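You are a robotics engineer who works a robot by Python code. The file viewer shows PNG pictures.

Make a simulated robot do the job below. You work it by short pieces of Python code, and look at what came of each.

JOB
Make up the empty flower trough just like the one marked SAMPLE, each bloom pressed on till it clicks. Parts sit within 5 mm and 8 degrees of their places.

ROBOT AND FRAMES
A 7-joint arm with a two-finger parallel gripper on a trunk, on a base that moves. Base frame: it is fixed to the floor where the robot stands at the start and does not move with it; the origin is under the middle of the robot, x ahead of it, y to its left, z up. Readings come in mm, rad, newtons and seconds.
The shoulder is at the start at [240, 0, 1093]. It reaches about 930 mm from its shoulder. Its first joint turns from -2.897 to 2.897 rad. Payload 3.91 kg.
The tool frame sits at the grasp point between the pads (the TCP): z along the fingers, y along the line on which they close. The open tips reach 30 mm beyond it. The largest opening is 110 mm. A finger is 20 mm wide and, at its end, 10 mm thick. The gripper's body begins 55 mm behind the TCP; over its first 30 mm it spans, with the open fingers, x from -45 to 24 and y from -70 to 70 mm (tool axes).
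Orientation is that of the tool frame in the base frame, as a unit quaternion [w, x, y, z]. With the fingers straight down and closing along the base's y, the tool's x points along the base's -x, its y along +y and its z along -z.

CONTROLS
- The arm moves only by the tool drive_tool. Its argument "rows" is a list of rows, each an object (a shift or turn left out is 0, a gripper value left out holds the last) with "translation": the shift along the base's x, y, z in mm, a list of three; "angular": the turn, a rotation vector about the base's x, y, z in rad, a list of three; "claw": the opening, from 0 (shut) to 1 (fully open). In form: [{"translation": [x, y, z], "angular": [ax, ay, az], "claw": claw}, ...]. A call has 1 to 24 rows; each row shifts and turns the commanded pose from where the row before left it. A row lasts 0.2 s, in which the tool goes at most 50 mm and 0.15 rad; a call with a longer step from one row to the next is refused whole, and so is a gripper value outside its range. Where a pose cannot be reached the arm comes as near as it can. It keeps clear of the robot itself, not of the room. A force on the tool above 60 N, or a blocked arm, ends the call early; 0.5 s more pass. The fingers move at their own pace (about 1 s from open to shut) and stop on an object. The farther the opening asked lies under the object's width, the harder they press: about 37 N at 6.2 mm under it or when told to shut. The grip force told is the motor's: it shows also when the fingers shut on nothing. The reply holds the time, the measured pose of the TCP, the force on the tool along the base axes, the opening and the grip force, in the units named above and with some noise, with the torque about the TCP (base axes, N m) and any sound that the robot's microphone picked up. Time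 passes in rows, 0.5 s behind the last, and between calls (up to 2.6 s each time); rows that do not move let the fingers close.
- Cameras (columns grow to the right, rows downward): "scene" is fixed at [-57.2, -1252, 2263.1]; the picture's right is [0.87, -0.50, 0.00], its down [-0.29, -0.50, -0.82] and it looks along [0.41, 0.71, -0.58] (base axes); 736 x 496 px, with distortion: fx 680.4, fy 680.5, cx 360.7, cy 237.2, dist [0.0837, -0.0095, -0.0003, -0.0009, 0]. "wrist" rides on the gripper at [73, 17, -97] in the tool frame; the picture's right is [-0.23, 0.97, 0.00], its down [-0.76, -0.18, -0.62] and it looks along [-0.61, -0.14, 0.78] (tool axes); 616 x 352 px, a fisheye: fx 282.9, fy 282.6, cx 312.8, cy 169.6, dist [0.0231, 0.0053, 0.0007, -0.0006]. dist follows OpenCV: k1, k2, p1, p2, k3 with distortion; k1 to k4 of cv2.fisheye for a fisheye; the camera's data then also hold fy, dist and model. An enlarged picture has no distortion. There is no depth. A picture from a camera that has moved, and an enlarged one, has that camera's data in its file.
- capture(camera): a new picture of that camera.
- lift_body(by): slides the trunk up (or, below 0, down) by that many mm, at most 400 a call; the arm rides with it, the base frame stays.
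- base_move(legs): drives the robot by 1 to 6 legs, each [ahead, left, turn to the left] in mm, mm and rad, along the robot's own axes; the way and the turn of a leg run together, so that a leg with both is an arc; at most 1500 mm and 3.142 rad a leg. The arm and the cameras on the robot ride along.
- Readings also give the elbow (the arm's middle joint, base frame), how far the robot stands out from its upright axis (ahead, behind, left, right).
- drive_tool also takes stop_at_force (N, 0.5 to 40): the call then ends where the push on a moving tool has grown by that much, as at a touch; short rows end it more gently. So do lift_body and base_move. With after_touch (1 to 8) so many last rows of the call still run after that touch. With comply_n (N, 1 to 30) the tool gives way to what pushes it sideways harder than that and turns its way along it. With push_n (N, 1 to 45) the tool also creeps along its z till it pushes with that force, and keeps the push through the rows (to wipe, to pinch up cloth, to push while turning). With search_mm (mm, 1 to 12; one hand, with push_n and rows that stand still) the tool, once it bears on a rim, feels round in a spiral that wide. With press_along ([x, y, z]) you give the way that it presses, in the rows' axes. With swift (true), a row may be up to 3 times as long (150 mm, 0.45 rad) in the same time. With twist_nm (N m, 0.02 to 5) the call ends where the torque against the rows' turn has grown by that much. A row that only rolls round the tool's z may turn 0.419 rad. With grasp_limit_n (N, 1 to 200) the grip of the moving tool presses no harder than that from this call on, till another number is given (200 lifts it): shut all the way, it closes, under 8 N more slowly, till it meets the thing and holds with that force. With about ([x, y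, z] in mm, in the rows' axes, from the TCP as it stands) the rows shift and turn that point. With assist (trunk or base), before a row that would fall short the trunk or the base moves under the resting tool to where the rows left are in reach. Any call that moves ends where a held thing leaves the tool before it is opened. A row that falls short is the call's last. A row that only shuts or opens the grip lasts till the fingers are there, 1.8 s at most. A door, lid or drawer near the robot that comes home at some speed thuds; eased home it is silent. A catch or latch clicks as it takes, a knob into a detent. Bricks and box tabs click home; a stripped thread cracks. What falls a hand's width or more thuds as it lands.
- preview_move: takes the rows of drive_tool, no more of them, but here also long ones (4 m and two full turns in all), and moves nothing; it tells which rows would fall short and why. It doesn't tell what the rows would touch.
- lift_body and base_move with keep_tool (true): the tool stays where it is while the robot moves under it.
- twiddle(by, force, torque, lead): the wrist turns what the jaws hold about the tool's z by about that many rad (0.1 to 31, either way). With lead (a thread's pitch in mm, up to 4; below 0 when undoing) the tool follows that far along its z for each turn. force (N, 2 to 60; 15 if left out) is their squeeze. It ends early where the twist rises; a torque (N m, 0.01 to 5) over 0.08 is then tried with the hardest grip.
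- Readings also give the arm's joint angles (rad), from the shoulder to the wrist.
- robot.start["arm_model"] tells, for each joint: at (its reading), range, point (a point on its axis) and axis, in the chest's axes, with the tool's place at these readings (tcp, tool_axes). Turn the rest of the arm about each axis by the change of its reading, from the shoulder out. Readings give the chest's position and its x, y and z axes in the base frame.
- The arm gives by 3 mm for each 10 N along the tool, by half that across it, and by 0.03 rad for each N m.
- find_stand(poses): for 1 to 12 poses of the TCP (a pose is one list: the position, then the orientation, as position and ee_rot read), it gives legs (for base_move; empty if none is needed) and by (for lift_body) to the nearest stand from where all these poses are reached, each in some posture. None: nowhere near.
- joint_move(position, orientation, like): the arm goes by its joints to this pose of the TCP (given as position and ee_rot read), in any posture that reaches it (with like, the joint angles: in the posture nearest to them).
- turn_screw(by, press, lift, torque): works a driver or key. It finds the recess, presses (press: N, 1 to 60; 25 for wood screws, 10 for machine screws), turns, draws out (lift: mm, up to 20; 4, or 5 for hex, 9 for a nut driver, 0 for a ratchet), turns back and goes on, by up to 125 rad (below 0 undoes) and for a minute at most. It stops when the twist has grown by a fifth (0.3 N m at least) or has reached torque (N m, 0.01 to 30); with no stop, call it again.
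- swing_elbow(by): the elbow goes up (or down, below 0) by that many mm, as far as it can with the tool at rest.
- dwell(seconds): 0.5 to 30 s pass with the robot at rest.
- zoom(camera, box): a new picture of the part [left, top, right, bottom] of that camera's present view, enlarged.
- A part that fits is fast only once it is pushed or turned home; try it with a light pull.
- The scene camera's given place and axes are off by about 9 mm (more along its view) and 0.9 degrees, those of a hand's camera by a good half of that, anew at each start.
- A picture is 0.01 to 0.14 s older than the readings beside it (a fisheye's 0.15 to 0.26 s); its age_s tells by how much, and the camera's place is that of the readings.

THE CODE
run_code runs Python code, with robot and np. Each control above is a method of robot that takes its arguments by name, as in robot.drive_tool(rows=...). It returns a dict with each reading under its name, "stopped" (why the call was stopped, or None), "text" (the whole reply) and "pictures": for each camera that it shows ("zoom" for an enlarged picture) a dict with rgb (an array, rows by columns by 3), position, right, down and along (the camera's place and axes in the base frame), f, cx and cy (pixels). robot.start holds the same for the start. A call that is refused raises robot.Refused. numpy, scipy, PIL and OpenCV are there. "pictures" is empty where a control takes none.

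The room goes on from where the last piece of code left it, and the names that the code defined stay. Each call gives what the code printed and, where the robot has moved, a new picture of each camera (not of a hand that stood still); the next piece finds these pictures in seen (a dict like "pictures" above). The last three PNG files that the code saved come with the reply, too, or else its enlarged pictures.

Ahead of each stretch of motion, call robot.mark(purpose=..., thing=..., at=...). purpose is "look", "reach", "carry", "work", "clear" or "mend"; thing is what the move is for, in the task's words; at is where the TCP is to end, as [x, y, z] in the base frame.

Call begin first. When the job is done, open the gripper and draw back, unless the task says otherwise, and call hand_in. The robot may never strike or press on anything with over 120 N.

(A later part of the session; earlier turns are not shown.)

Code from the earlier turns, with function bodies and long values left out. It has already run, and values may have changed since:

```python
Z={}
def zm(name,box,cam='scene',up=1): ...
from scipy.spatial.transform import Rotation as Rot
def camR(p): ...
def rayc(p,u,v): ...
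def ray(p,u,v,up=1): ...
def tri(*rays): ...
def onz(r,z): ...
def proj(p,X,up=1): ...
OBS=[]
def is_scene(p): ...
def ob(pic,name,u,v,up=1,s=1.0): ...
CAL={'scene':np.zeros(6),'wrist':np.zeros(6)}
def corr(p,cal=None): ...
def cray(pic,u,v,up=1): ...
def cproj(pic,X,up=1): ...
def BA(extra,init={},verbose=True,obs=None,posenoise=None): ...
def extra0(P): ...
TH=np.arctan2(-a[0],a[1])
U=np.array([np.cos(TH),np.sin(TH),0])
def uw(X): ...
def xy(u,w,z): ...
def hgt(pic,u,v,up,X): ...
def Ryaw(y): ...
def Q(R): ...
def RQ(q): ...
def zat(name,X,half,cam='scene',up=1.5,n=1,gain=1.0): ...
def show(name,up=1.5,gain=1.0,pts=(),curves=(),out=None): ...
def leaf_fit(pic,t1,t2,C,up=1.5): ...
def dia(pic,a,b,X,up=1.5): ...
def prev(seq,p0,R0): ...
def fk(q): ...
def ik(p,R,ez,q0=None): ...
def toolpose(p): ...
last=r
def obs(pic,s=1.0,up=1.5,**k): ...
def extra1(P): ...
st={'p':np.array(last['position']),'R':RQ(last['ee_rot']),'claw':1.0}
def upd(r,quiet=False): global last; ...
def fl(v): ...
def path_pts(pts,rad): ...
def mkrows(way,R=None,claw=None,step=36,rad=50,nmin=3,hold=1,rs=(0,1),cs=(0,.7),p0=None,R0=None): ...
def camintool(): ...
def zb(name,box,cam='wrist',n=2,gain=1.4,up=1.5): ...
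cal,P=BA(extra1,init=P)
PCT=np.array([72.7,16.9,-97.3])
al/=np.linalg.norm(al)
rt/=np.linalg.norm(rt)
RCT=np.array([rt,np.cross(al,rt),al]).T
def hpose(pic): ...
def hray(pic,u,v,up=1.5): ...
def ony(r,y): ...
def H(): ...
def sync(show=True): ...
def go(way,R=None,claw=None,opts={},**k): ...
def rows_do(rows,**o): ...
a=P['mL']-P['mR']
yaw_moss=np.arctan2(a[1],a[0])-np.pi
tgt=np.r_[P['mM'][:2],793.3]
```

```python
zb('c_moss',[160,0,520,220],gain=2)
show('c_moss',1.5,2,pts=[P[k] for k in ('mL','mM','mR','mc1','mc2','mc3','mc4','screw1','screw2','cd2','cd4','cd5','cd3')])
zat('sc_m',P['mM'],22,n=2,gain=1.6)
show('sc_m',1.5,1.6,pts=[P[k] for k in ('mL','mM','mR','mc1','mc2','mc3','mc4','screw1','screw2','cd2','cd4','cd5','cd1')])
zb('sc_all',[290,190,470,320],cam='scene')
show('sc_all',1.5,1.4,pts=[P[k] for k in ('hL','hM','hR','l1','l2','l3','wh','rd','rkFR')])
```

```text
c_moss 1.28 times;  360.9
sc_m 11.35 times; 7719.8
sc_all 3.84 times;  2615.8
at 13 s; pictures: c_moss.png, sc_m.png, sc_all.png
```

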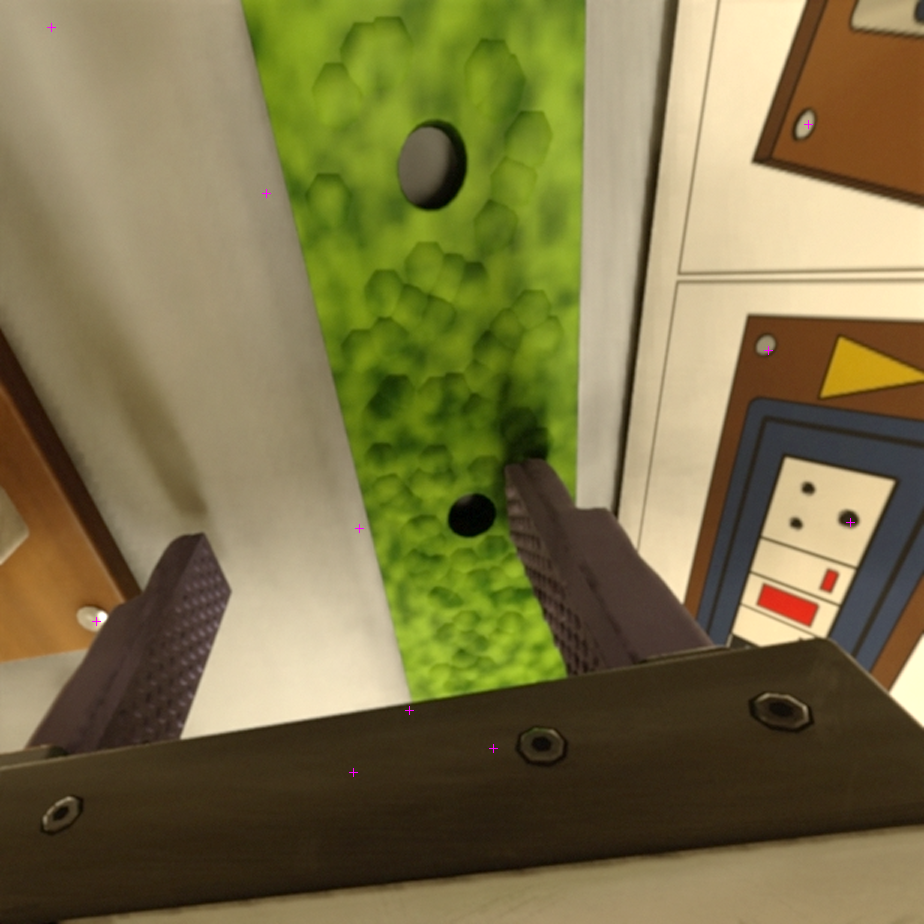

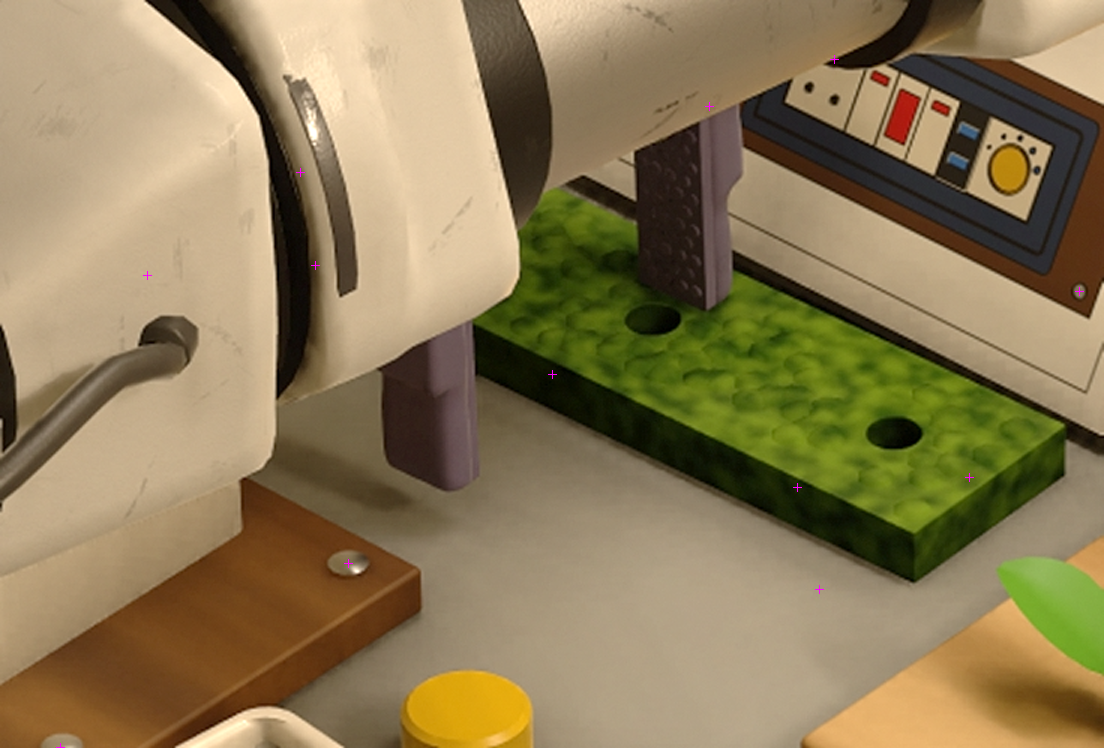

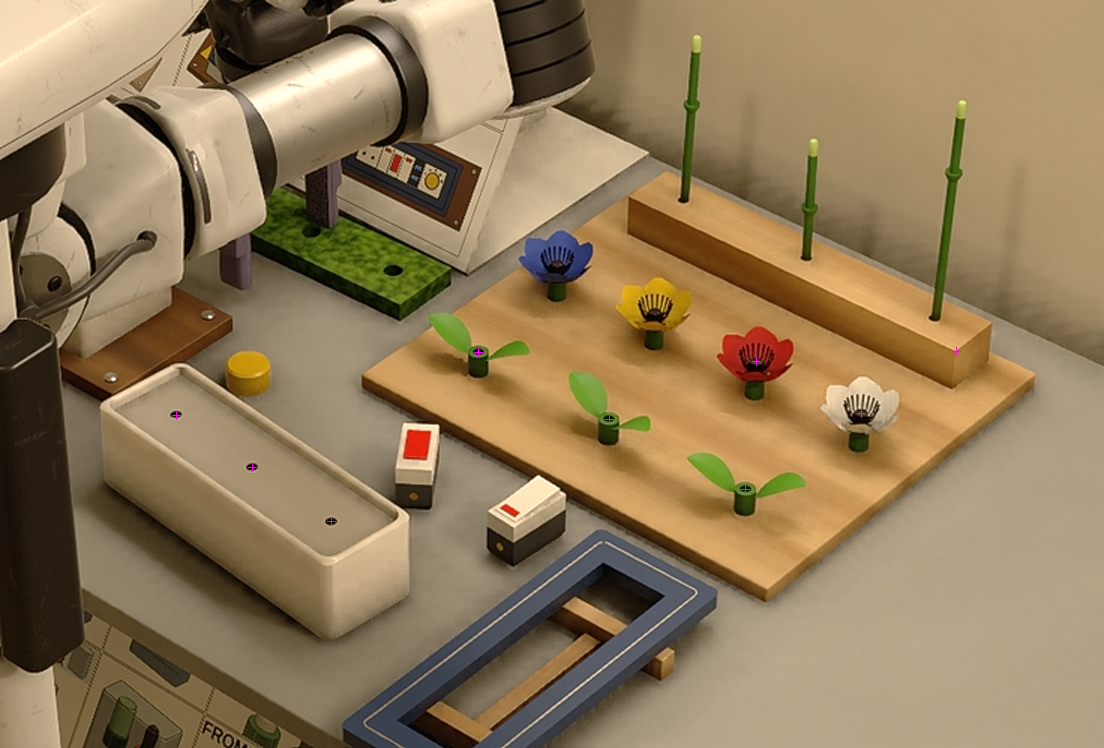

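```python
zt=P['mM'][2]
for n,uv in dict(mM=(653,320),mR=(894,433.5),mc3=(1065,426),mc4=(915,534),fingR=(706,309)).items(): print(n,uw(onz(cray('sc_m',*uv,1.5),zt)))
for n,uv in dict(mM=(472,515),mL=(432,166),edge=(586,0),edge2=(577,500)).items(): print('w',n,uw(onz(cray('c_moss',*uv,1.5),zt)))
print('card edge',[uw(onz(cray('c_moss',*uv,1.5),z)) for uv,z in [((676,0),759),((622,510),759),((672,0),756.6)]],[uw(onz(cray('b_moss',*uv,1.5),759)) for uv in [(846,0),(825,470)]],uw(onz(cray('sc_l1',281,197,1.5),756.6)))
print(uw(st['p']+st['R'].apply([-10,38.1,30])))
```

```text
mM [1073.07  301.38  770.62]
mR [1075.03  231.64  770.62]
mc3 [1101.51  204.77  770.62]
mc4 [1049.68  203.39  770.62]
fingR [1083.91  295.21  770.62]
w mM [1072.38  302.28  770.62]
w mL [1070.18  372.07  770.62]
w edge [1096.35  387.3   770.62]
w edge2 [1098.88  301.17  770.62]
card edge [array([1115.4 ,  386.13,  759.  ]), array([1115.47,  289.43,  759.  ]), array([1115.74,  386.56,  756.6 ])] [array([1115.72,  353.92,  759.  ]), array([1114.42,  275.14,  759.  ])] [1115.59  203.44  756.6 ]
[1080.86  296.27  773.87]
at 13 s; pictures: none, as the robot has not moved
```

```python
mc=xy(1072.6,302,0); yaw_moss=TH+np.radians(-90+1.7)
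robot.mark(purpose='mend',thing='moss mat',at=fl(mc+[0,0,796]))
cmd_p=np.r_[P['mM'][:2],793.3]; a=P['mL']-P['mR']; cmd_R=Ryaw(np.arctan2(a[1],a[0])-np.pi)
rows=mkrows([cmd_p+[0,0,27],mc+[0,0,820]],Ryaw(yaw_moss),claw=60/110,step=14,rad=12,cs=(.4,1),p0=cmd_p,R0=cmd_R,hold=2)
rows_do(rows)
zb('d_moss',[160,0,520,220],gain=2)
zat('sc_m2',P['mM'],22,n=2,gain=1.6)
```

```text
clock: 14.4 | position: [907.2, 647.5, 820.4] | ee_rot: [0.002, 0.561, 0.828, -0.001] | wrist_force: [-0.7, -0.3, 0.7] | mean force: [0.2, -0.03, 0.19] | ft_torque: [-0.02, 0.0, 0.02] | opening: 60.0 | gripper_force: 0.1 | joint angles: [0.176, 1.56, -1.911, 1.346, -1.504, 1.237, -0.454] | elbow: [847.1, 308.1, 1143.1] | joints allow a turn about the tool's z of: [3.491, -2.443] | chest position: [402.3, 185.7, 1157.6]
H [908.74 646.63 820.05] uw [1073.08  304.05  820.05] yaw(b) -87.84 tilt mrad [-2.74  2.98]
d_moss 1.28 times;  360.9
sc_m2 11.35 times; 7719.8
at 14 s; pictures: scene, wrist, d_moss.png, sc_m2.png
```

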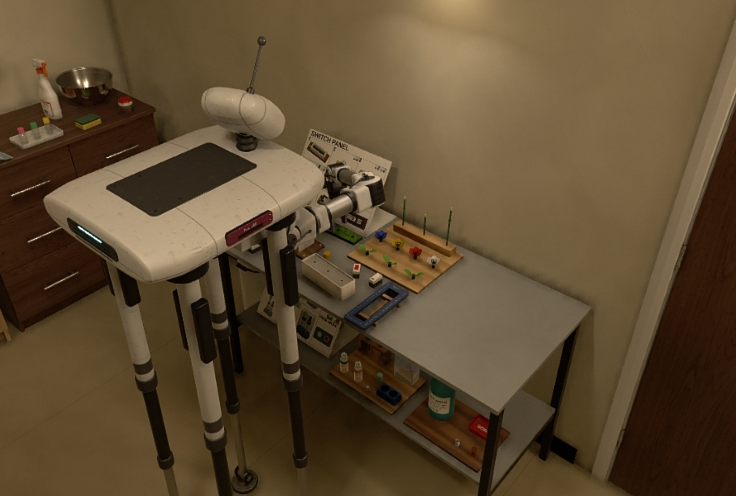

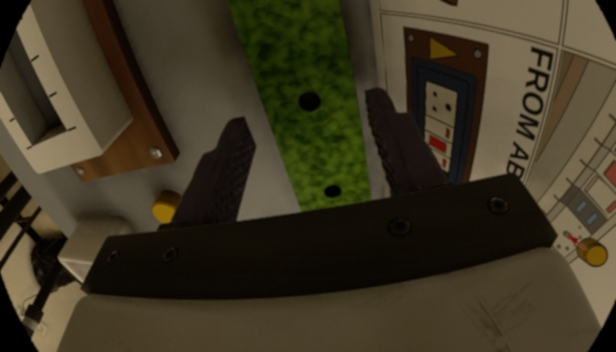

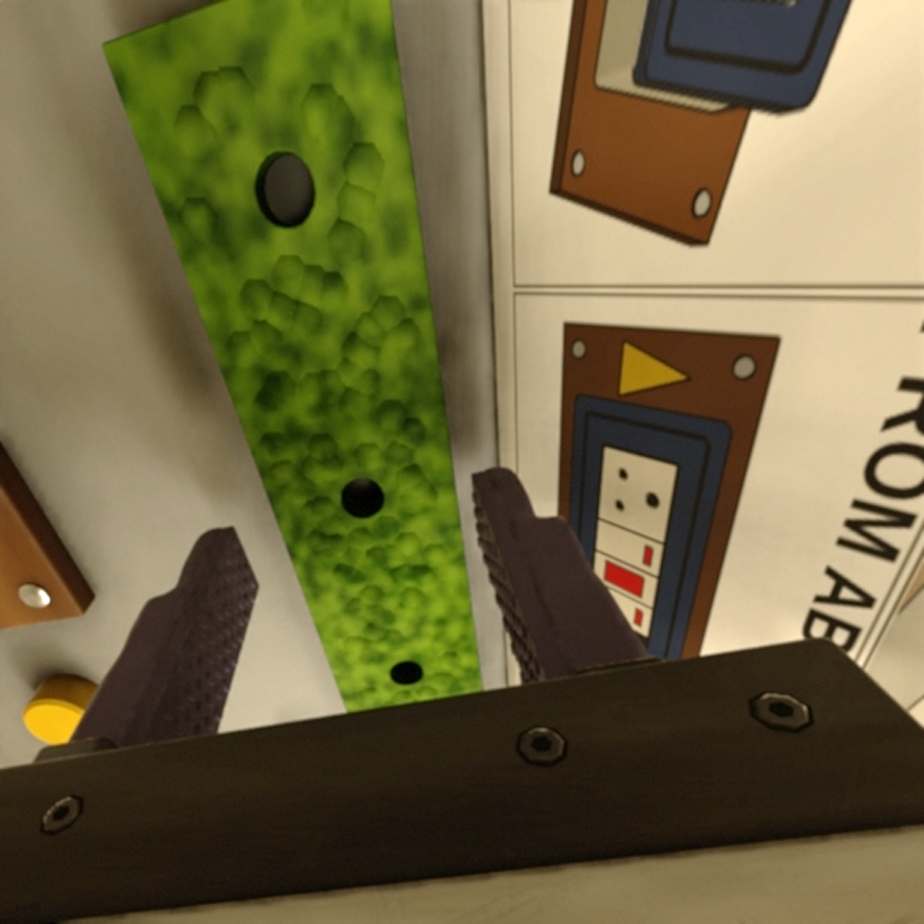

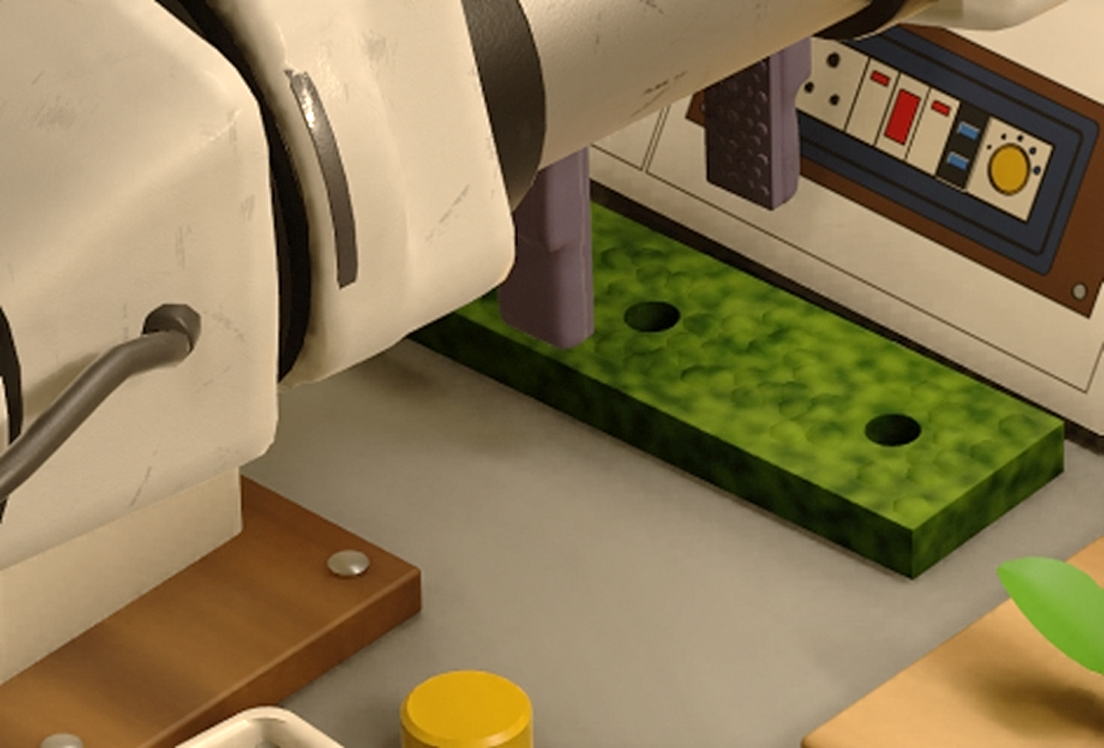

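```python
obs('d_moss',s=.7,screw2=(35,595.5),cd2=(578.5,349.5),cd4=(744,367.5),cd5=(652.5,500),cd3=(578,162.5),nL=(284.5,191),nM=(362.5,498.5),nR=(406.5,672.5),nc1=(102.5,44))
obs('sc_m2',nM=(652,316.5),nR=(893,430),nc3=(1064,422),nc4=(912.5,531))
def extra2(P):
    e=extra1(P)
    e+=[(P[a][2]-P['mM'][2])/.1 for a in ('nL','nM','nR','nc1','nc3','nc4')]+[(P['mM'][2]-773.3)/.7,(P['bl'][2]-P['rd'][2])/.1]
    e+=[(np.linalg.norm(P['nL']-P['nR'])-np.linalg.norm(P['mL']-P['mR']))/.1,(np.linalg.norm(P['nc1']-P['nc4'])-np.linalg.norm(P['mc1']-P['mc4']))/.1]
    return e
import io,contextlib
def runBA(extra,names=(),**k):
    global P
    f=io.StringIO()
    with contextlib.redirect_stdout(f): cal,P=BA(extra,init=P,**k)
    CAL.update(cal)
    for l in f.getvalue().split('\n'):
        w=l.split(' ')[0]
        if w in ('scene','wrist','rms'): print(l)
        elif w=='pose': print(l[:52])
        elif w in names: print(l,'uw',uw(P[w]))
runBA(extra2,('nL','nM','nR','hL','hM','hR','l1','bl'),posenoise=(0.001,0.4))
print(np.linalg.norm(P['nL']-P['nR']))
for n,pic,uv,y in [('R near','b_moss',(731,479),38.4),('R far','b_moss',(737,612),38.4),('L near','b_moss',(171,601),-38.4),('L far','b_moss',(221,711),-38.4),('R near','a_b1',(704,281),55),('R far','a_b1',(701,490),55)]:
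    r=hray(pic,*uv);print(n,pic,ony(r,y),onz(r,30))
print([cproj('sc_m2',st['p']+st['R'].apply(v),1.5) for v in ([-10,30,30],[10,30,30],[-10,-30,30],[-10,-40,30],[10,-40,30])])
```

```text
scene [-0.35 -0.66  0.04 -8.49  4.21  5.99] [0.15 0.16 0.19 3.74 3.59 4.86]
wrist [ 0.69 -0.22 -0.03  2.66  7.3   4.29] [0.24 0.13 0.17 0.93 1.1  1.17]
bl [1014.44  504.8   796.56] sd [0.98 1.14 1.14] uw [1125.03  134.97  796.56]
hL [722.16 466.5  812.23] sd [2.12 4.26 3.51] uw [836.86 197.01 812.23]
hM [738.44 398.11 812.22] sd [2.1  4.36 3.51] uw [829.23 127.12 812.22]
hR [754.78 330.29 812.21] sd [2.17 4.2  3.52] uw [821.85  57.75 812.21]
l1 [928.89 459.19 787.13] sd [0.84 0.84 0.95] uw [1029.14  120.72  787.13]
nL [883.45 711.26 773.15] sd [0.97 1.16 0.69] uw [1070.95  373.42  773.15]
nM [909.32 645.91 773.17] sd [0.87 1.08 0.69] uw [1073.38  303.17  773.17]
nR [934.85 580.98 773.15] sd [0.82 0.96 0.69] uw [1075.63  233.44  773.15]
rms 0.4420642619502306 []
pose dev max [0.97 0.58 2.56 0.24 2.01 0.96] extra [
140.0576788663818
R near b_moss [ 9.09 38.4  26.72] [ 7.65 38.95 30.  ]
R far b_moss [-12.69  38.4   30.37] [-12.47  38.34  30.  ]
L near b_moss [  9.92 -38.4   25.05] [  7.75 -40.65  30.  ]
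L far b_moss [ -8.48 -38.4   24.5 ] [-11.72 -40.9   30.  ]
R near a_b1 [ 8.44 55.   28.46] [ 7.77 55.45 30.  ]
R far a_b1 [-10.77  55.    29.08] [-11.3   55.27  30.  ]
[array([767.35, 210.13]), array([698.89, 179.37]), array([594.14, 331.06]), array([564.77, 351.57]), array([495.92, 319.71])]
at 14 s; pictures: none, as the robot has not moved
```

```python
zb('fL',[205,105,275,175],gain=4,n=4)
zb('fR',[345,75,415,145],gain=4,n=4)
```

```text
fL 8.02 times;  2267.7
fR 7.87 times;  2227.4
at 14 s; pictures: fL.png, fR.png
```

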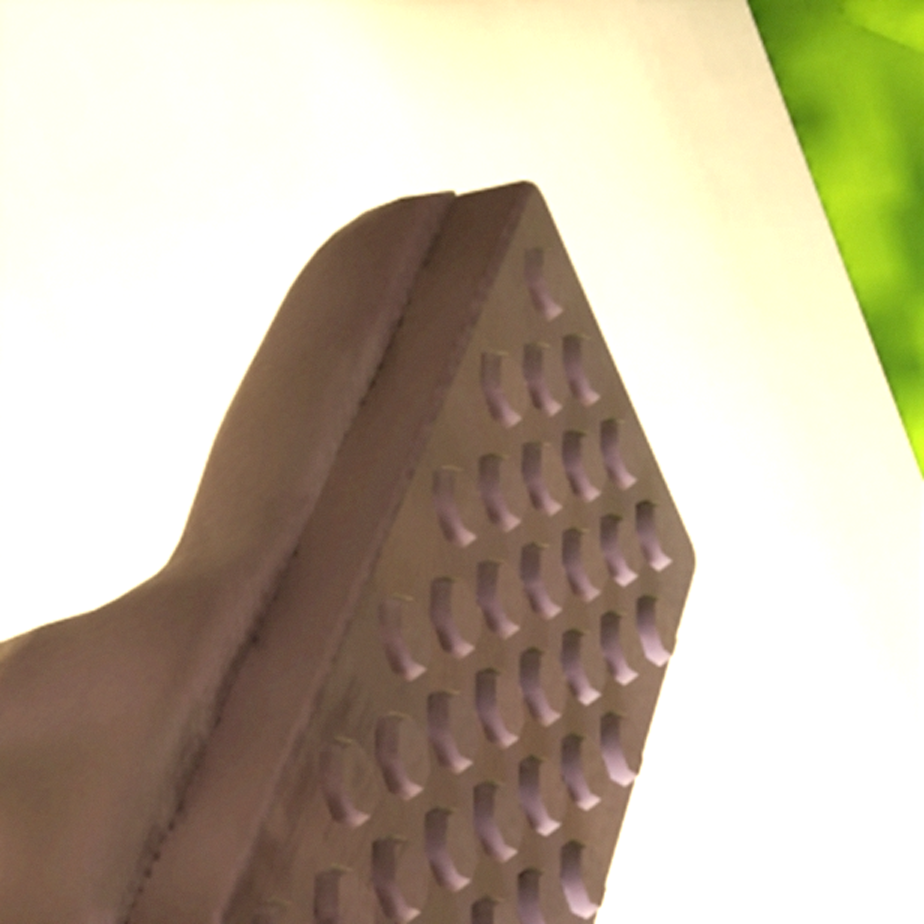

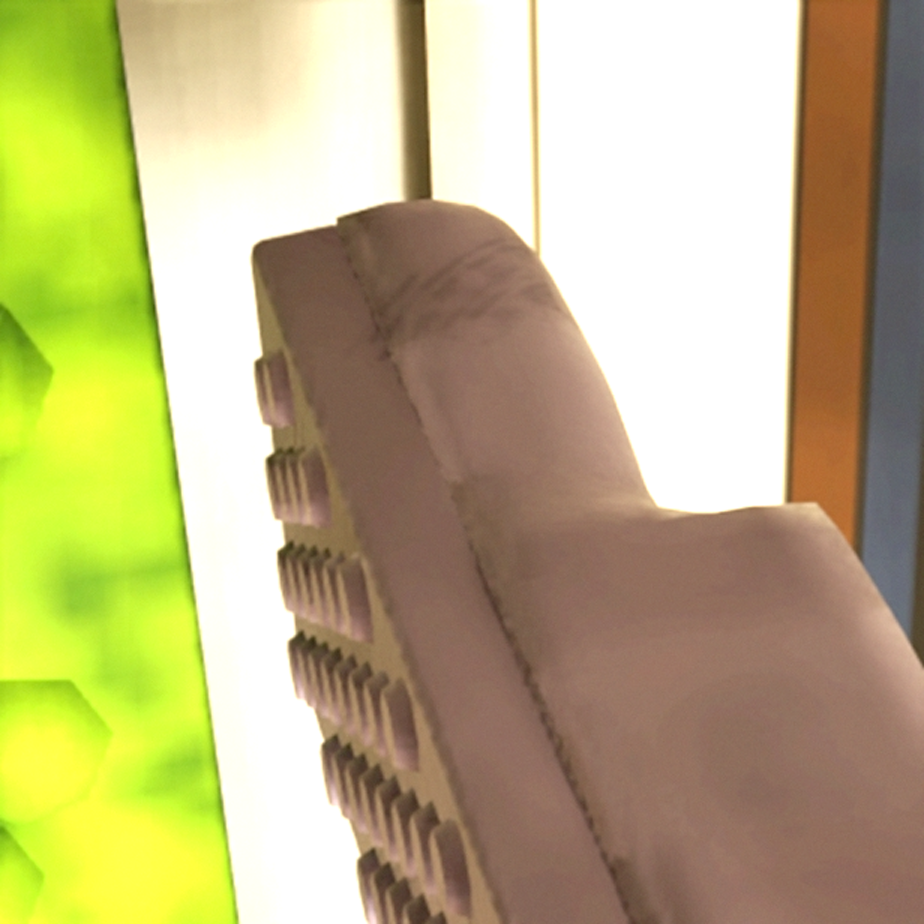

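```python
def hand_pic(pic):
    q={k:v for k,v in Z[pic].items()}; q['position']=PCT.copy(); q['right'],q['down'],q['along']=RCT.T; Z['h_'+pic]=q; return 'h_'+pic
obs(hand_pic('fL'),s=2.5,FLn60=(535,178),FLf60=(697,557)); obs(hand_pic('fR'),s=2.5,FRn60=(250,243))
obs(hand_pic('b_moss'),s=1.2,FLn77=(171,600),FLf77=(222,711),FRn77=(729.5,479)); obs(hand_pic('a_b1'),s=1.5,FRn110=(702,281))
def extra3(P):
    e=extra2(P); a,b,c=P['FRn60']; b-=30
    for n,(sx,sy,o) in dict(FLn60=(1,-1,60),FLf60=(-1,-1,60),FLn77=(1,-1,76.8),FLf77=(-1,-1,76.8),FRn77=(1,1,76.8),FRn110=(1,1,110)).items():
        e+=list((P[n]-[sx*a,sy*(o/2+b),c])/.1)
    return e+[(a-9.8)/.4,(b-.5)/.3,(c-29.8)/.5]
P.update(FLn60=[10,-30,30],FLf60=[-10,-30,30],FRn60=[10,30,30],FLn77=[10,-38,30],FLf77=[-10,-38,30],FRn77=[10,38,30],FRn110=[10,55,30])
runBA(extra3,('nL','nM','nR','hL','hM','hR','l1','bl','FRn60'),posenoise=(0.001,0.4))
CAL_A={k:v.copy() for k,v in CAL.items()};P_A=dict(P)
reads={(557.6,-130.5):([629.1,-147.6,1068.5],[0,0,1,0]),(838.9,199.7):([912.8,208.6,1133.6],[0,-0.167,0.986,0]),tuple(Z['b_moss']['position'][:2]):([878.9,634.1,868.4],[-0.002,0.557,0.83,0]),tuple(Z['d_moss']['position'][:2]):([907.2,647.5,820.4],[0.002,0.561,0.828,-0.001])}
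Zs=dict(Z)
for k in list(Z):
    key=tuple(Z[k]['position'][:2])
    if key in reads:
        p_,q_=reads[key];R_=RQ(q_).as_matrix();q=dict(Z[k]);q['position']=np.array(p_)+R_@PCT;q['right'],q['down'],q['along']=(R_@RCT).T;Z[k]=q
print('--- with TCP readings')
runBA(extra3,('nL','nM','nR','hL','hM','hR','l1','bl','FRn60'),posenoise=(0.001,0.4))
Z.update(Zs);CAL.update(CAL_A);P=P_A
```

```text
scene [-0.3  -0.62  0.01 -9.75  5.49  6.73] [0.15 0.13 0.17 3.28 3.61 3.74]
wrist [ 0.49 -0.21  0.02  3.02  5.8   4.19] [0.2  0.12 0.13 0.46 0.58 0.75]
FRn60 [ 9.58 30.7  29.51] sd [0.12 0.19 0.48] uw [19.33 25.7  29.51]
bl [1014.37  505.32  796.3 ] sd [0.81 1.06 1.1 ] uw [1125.14  135.49  796.3 ]
hL [722.26 467.41 811.49] sd [1.97 4.16 3.5 ] uw [837.25 197.83 811.49]
hM [738.52 399.01 811.48] sd [1.97 4.27 3.5 ] uw [829.6  127.94 811.48]
hR [754.84 331.17 811.48] sd [2.05 4.12 3.51] uw [822.21  58.55 811.48]
l1 [928.84 459.73 786.81] sd [0.56 0.71 0.91] uw [1029.26  121.25  786.81]
nL [883.71 712.17 772.59] sd [0.57 0.67 0.64] uw [1071.5   374.19  772.59]
nM [909.5  646.83 772.61] sd [0.53 0.66 0.64] uw [1073.86  303.98  772.61]
nR [935.01 581.82 772.6 ] sd [0.53 0.61 0.64] uw [1076.06  234.19  772.6 ]
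rms 0.44470354509860455 []
pose dev max [1.01 0.32 2.66 0.44 2.27 1.13] extra [
--- with TCP readings
scene [-0.27 -0.75 -0.02 -8.29  5.97  6.33] [0.15 0.13 0.17 3.21 3.62 3.69]
wrist [ 0.51 -0.21 -0.11  3.09  5.82  3.68] [0.2  0.12 0.13 0.45 0.58 0.76]
FRn60 [ 9.63 30.79 29.47] sd [0.12 0.2  0.48] uw [19.41 25.77 29.47]
bl [1012.98  506.55  796.28] sd [0.81 1.05 1.11] uw [1124.24  137.11  796.28]
hL [721.51 469.65 810.31] sd [1.97 4.18 3.51] uw [837.3  200.19 810.31]
hM [737.82 401.19 810.29] sd [1.97 4.29 3.51] uw [829.69 130.23 810.29]
hR [754.26 333.3  810.28] sd [2.06 4.13 3.52] uw [822.38  60.76 810.28]
l1 [927.53 460.91 786.74] sd [0.56 0.7  0.92] uw [1028.43  122.8   786.74]
nL [882.03 713.55 772.51] sd [0.57 0.64 0.65] uw [1070.38  376.05  772.51]
nM [907.97 648.13 772.52] sd [0.53 0.64 0.65] uw [1072.85  305.72  772.52]
nR [933.56 583.14 772.51] sd [0.52 0.59 0.65] uw [1075.14  235.91  772.51]
rms 0.4272574575040304 []
pose dev max [0.25 0.35 1.29 0.32 1.69 0.83] extra [
at 14 s; pictures: none, as the robot has not moved
```

```python
def fixpose(p,rd=None):
    if is_scene(p): return p
    rd=rd or (last['position'],last['ee_rot'])
    t1,R1=toolpose(p); R1=Rot.from_matrix(R1); t2=np.array(rd[0]); R2=RQ(rd[1])
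    R=(Rot.from_rotvec((R2*R1.inv()).as_rotvec()*.6)*R1).as_matrix(); t=.4*t1+.6*t2
    q=dict(p); q['raw']=(t1,R1,t2,R2); q['position']=t+R@PCT; q['right'],q['down'],q['along']=(R@RCT).T; return q
for k in list(Z):
    key=tuple(Z[k]['position'][:2])
    if key in reads: Z[k]=fixpose(Z[k],reads[key])
def H(): return hpose(fixpose(robot.capture(camera='wrist')['pictures']['wrist']))
def zb(name,box,cam='wrist',n=2,gain=1.4,up=1.5):
    ims=[]
    for i in range(n):
        r=robot.zoom(camera=cam,box=fl(box)); p=r['pictures']['zoom']; ims.append(p['rgb'].astype(float))
    p=dict(p); p['rgb']=np.mean(ims,0); Z[name]=fixpose(p); show(name,up,gain); print(name,r['text'][:12],p['f'])
def zat(name,X,half,cam='scene',up=1.5,n=2,gain=1.4):
    c=proj(corr(fixpose(robot.capture(camera=cam)['pictures'][cam])),X)
    asp=736/499 if cam=='scene' else 1; Wd,Ht=(736,496) if cam=='scene' else (616,352)
    zb(name,[max(0,c[0]-half*asp),max(0,c[1]-half),min(Wd,c[0]+half*asp),max(10,min(Ht,c[1]+half))],cam,n,gain,up)
runBA(extra3,('nL','nM','nR','hL','hM','hR'),posenoise=(0.001,0.4))
sync()
a=P['nL']-P['nR']; yaw_moss=np.arctan2(a[1],a[0])-np.pi
tgt=np.r_[P['nM'][:2],795.3]; print(uw(tgt),np.degrees(yaw_moss-TH))
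robot.mark(purpose='reach',thing='moss mat',at=fl(tgt))
r=go(tgt,Ryaw(yaw_moss),step=8,opts=dict(stop_at_force=4))
if not r['stopped'] and abs(st['p'][2]-tgt[2])<1.8:
    rows_do([{'claw':0.0},{'claw':0.0}],grasp_limit_n=18)
zb('e_moss',[160,0,520,220],gain=2)
zat('sc_m3',P['nM'],22,n=2,gain=1.6)
```

```text
scene [-0.29 -0.7  -0.01 -8.89  5.74  6.45] [0.15 0.13 0.17 3.24 3.61 3.7 ]
wrist [ 0.51 -0.21 -0.06  3.06  5.82  3.88] [0.2  0.12 0.13 0.45 0.58 0.75]
hL [721.8  468.75 810.78] sd [1.97 4.16 3.5 ] uw [837.27 199.25 810.78]
hM [738.09 400.31 810.77] sd [1.97 4.27 3.5 ] uw [829.64 129.31 810.77]
hR [754.48 332.44 810.76] sd [2.05 4.12 3.51] uw [822.3   59.88 810.76]
nL [882.7  713.   772.54] sd [0.57 0.65 0.64] uw [1070.83  375.31  772.54]
nM [908.58 647.61 772.55] sd [0.53 0.64 0.64] uw [1073.25  305.03  772.55]
nR [934.14 582.61 772.54] sd [0.52 0.6  0.64] uw [1075.51  235.22  772.54]
rms 0.43149620113261544 []
pose dev max [0.54 0.34 1.77 0.32 1.92 0.51] extra [
H [907.82 647.15 820.26] uw [1072.38  304.85  820.26] yaw(b) -87.85 tilt mrad [-2.41  3.53]
[1073.25  305.03  795.3 ] -88.08501637304309
clock: 16.3 | position: [908.7, 646.8, 796.6] | ee_rot: [-0.002, 0.564, 0.826, -0.001] | wrist_force: [0.3, 0.3, 0.7] | ft_torque: [-0.03, -0.03, -0.02] | opening: 60.0 | gripper_force: 0.0 | joint angles: [0.166, 1.522, -1.93, 1.309, -1.52, 1.21, -0.463] | elbow: [846.2, 315.7, 1126.7] | joints allow a turn about the tool's z of: [3.491, -2.443] | chest position: [402.4, 185.6, 1157.6]
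H [909.34 646.84 796.89] uw [1073.71  304.04  796.89] yaw(b) -88.29 tilt mrad [ 3.69 -0.64]
clock: 17.5 | position: [908.2, 647.0, 796.5] | ee_rot: [-0.001, 0.563, 0.826, -0.001] | wrist_force: [-0.5, 0.6, 0.9] | mean force: [-0.09, -0.03, -0.06] | ft_torque: [0.0, 0.0, -0.01] | opening: 52.5 | gripper_force: 17.8 | joint angles: [0.164, 1.522, -1.932, 1.309, -1.522, 1.21, -0.463] | elbow: [846.2, 315.7, 1126.7] | joints allow a turn about the tool's z of: [3.491, -2.443] | chest position: [402.3, 185.7, 1157.6]
H [908.92 646.5  796.39] uw [1073.2   303.87  796.39] yaw(b) -88.18 tilt mrad [ 2.16 -0.08]
e_moss 1.28 times;  360.9
sc_m3 11.34 times; 7718.1
at 18 s; pictures: scene, wrist, e_moss.png, sc_m3.png
```

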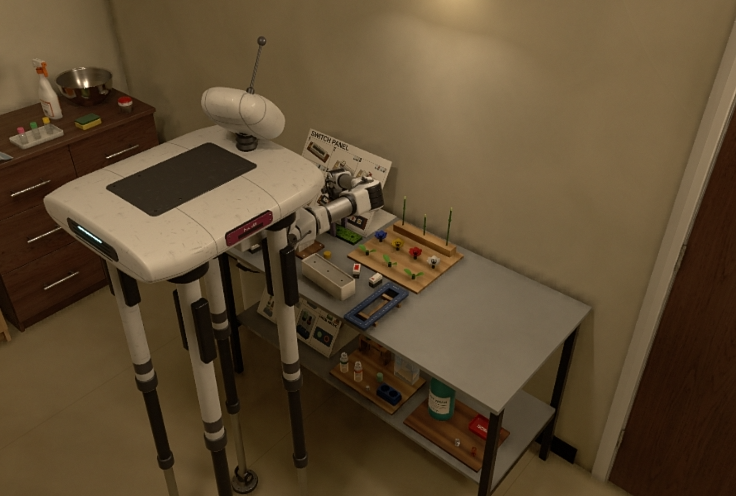

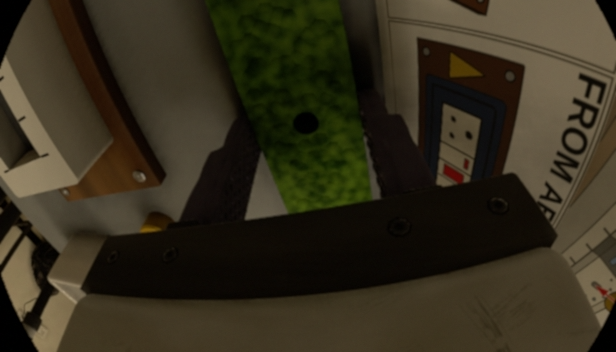

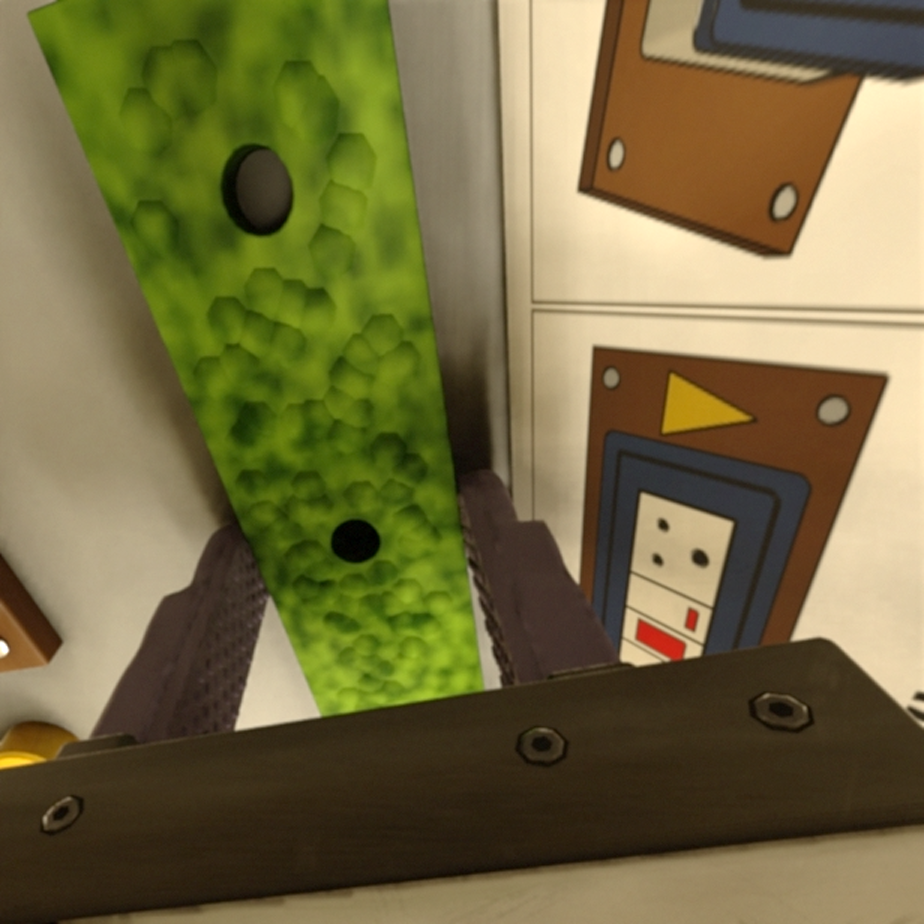

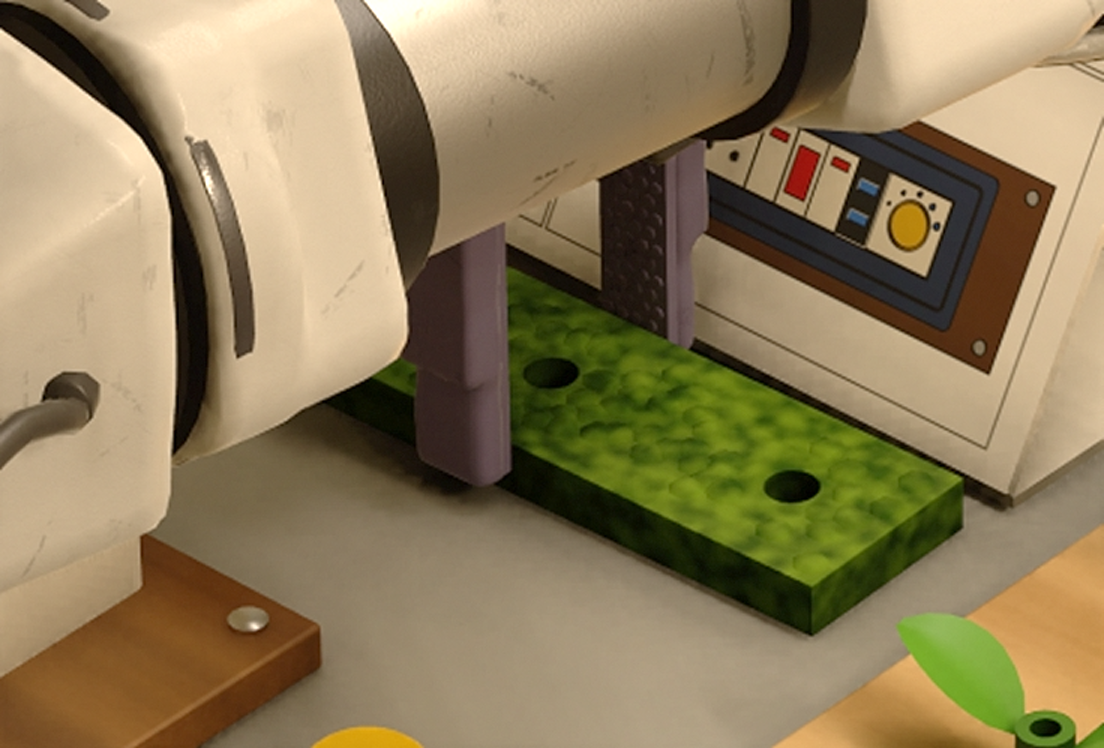

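```python
obs('e_moss',s=.7,cd2=(611.5,378),cd4=(833,410.5),cd5=(700,558),cd3=(616,154.5))
zt=st['p'][2]-P['nM'][2]; print(zt)
for n,uv in dict(L=(257,191.5),M=(356,541.5),c1=(27,13)).items(): print(n,onz(hray('e_moss',*uv),zt))
a=P['hL']-P['hR']; yaw_tr=np.arctan2(a[1],a[0])-np.pi; print(np.degrees(yaw_tr-TH))
robot.mark(purpose='carry',thing='moss mat',at=fl(P['hM']+[0,0,38]))
hov=P['hM']+xy(58,5,0);hov[2]=897
go([np.r_[st['p'][:2],905]-12*U,hov],Ryaw(yaw_tr),step=32,rad=70,hold=2,rs=(.25,1))
zb('f_tr',[160,0,440,200],gain=1.5)
zat('sc_t2',P['hM'],26,n=2,gain=1.2)
```

```text
23.832871339463054
L [71.39 -0.48 23.83]
M [ 0.62 -0.26 23.83]
c1 [ 99.04 -26.92  23.83]
-96.13196832009666
clock: 21.2 | position: [792.1, 424.5, 896.2] | ee_rot: [0.002, 0.618, 0.786, 0.002] | wrist_force: [0.7, -0.3, 0.2] | mean force: [-0.01, 0.21, -0.26] | ft_torque: [-0.01, 0.0, -0.01] | opening: 52.5 | gripper_force: 17.7 | joint angles: [0.806, 1.822, -1.868, 2.288, -1.574, 1.183, -0.028] | elbow: [826.1, 90.0, 1236.6] | joints allow a turn about the tool's z of: [2.967, -2.967] | chest position: [402.4, 185.8, 1157.5]
H [791.98 424.32 895.71] uw [888.46 133.83 895.71] yaw(b) -95.94 tilt mrad [-4.85 -1.13]
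f_tr 1.77 times;  501.9
sc_t2 9.61 times;  6537.1
at 21 s; pictures: scene, wrist, f_tr.png, sc_t2.png
```

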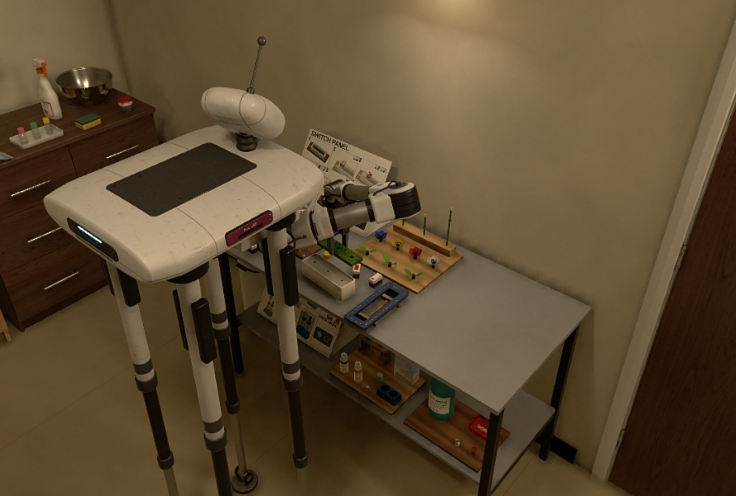

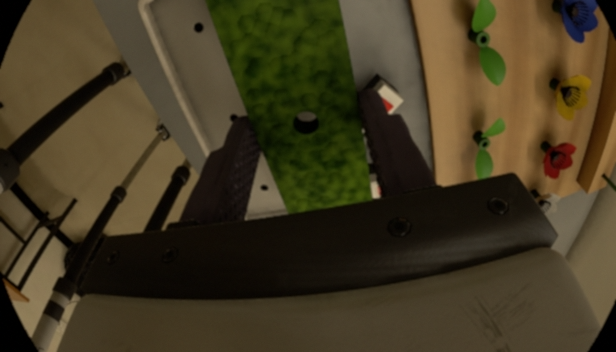

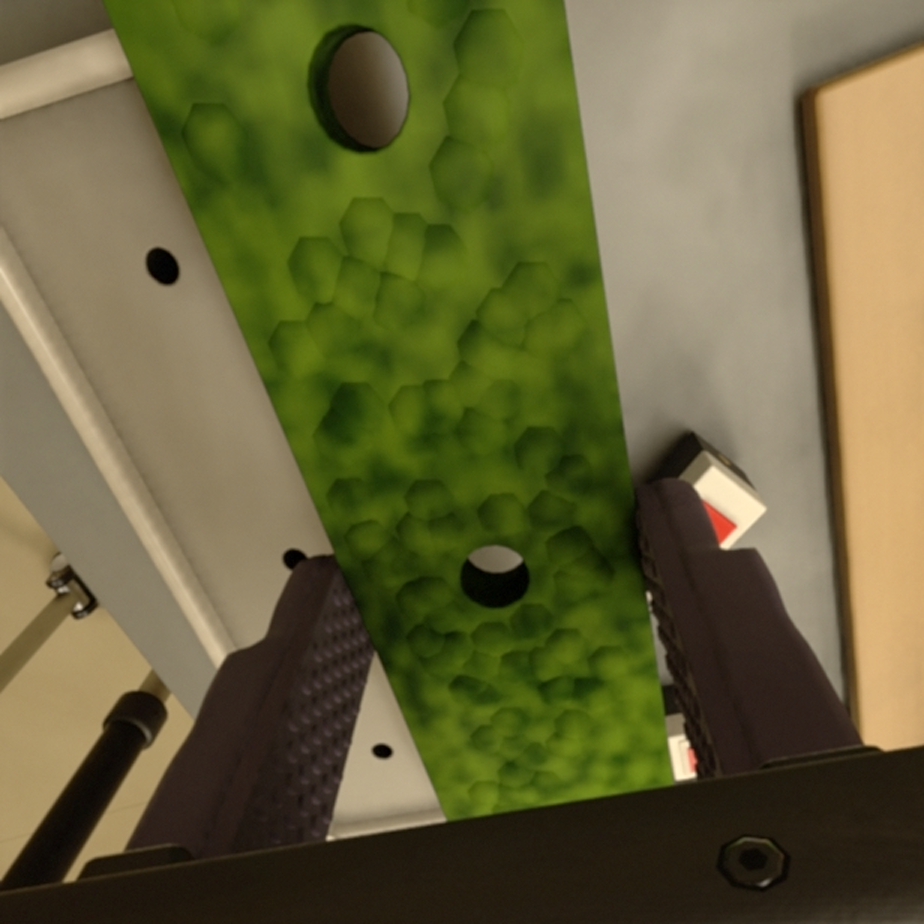

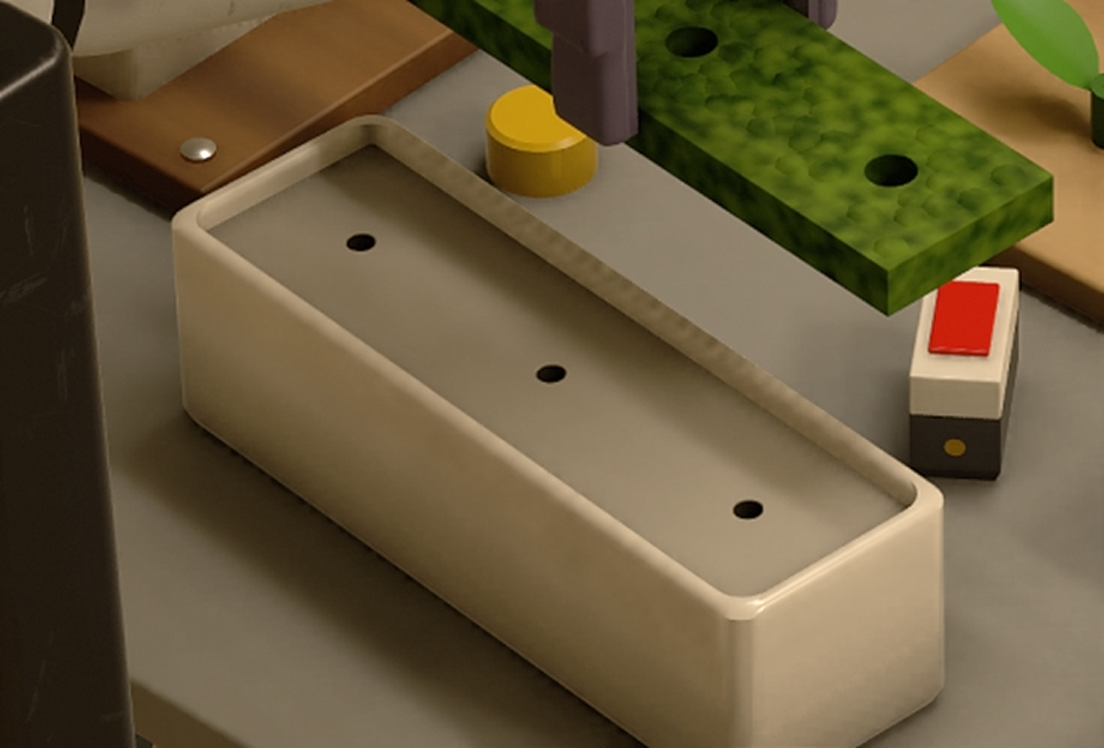

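```python
zb('f_b',[455,0,605,180],gain=1.5)
zb('f_tl',[130,0,240,70],gain=1.5)
zb('f_trr',[225,100,300,225],gain=1.5)
```

```text
f_b 0.99 times;  280.0
f_tl 3.72 times;  1053.3
f_trr 4.70 times;  1328.3
at 21 s; pictures: f_b.png, f_tl.png, f_trr.png
```

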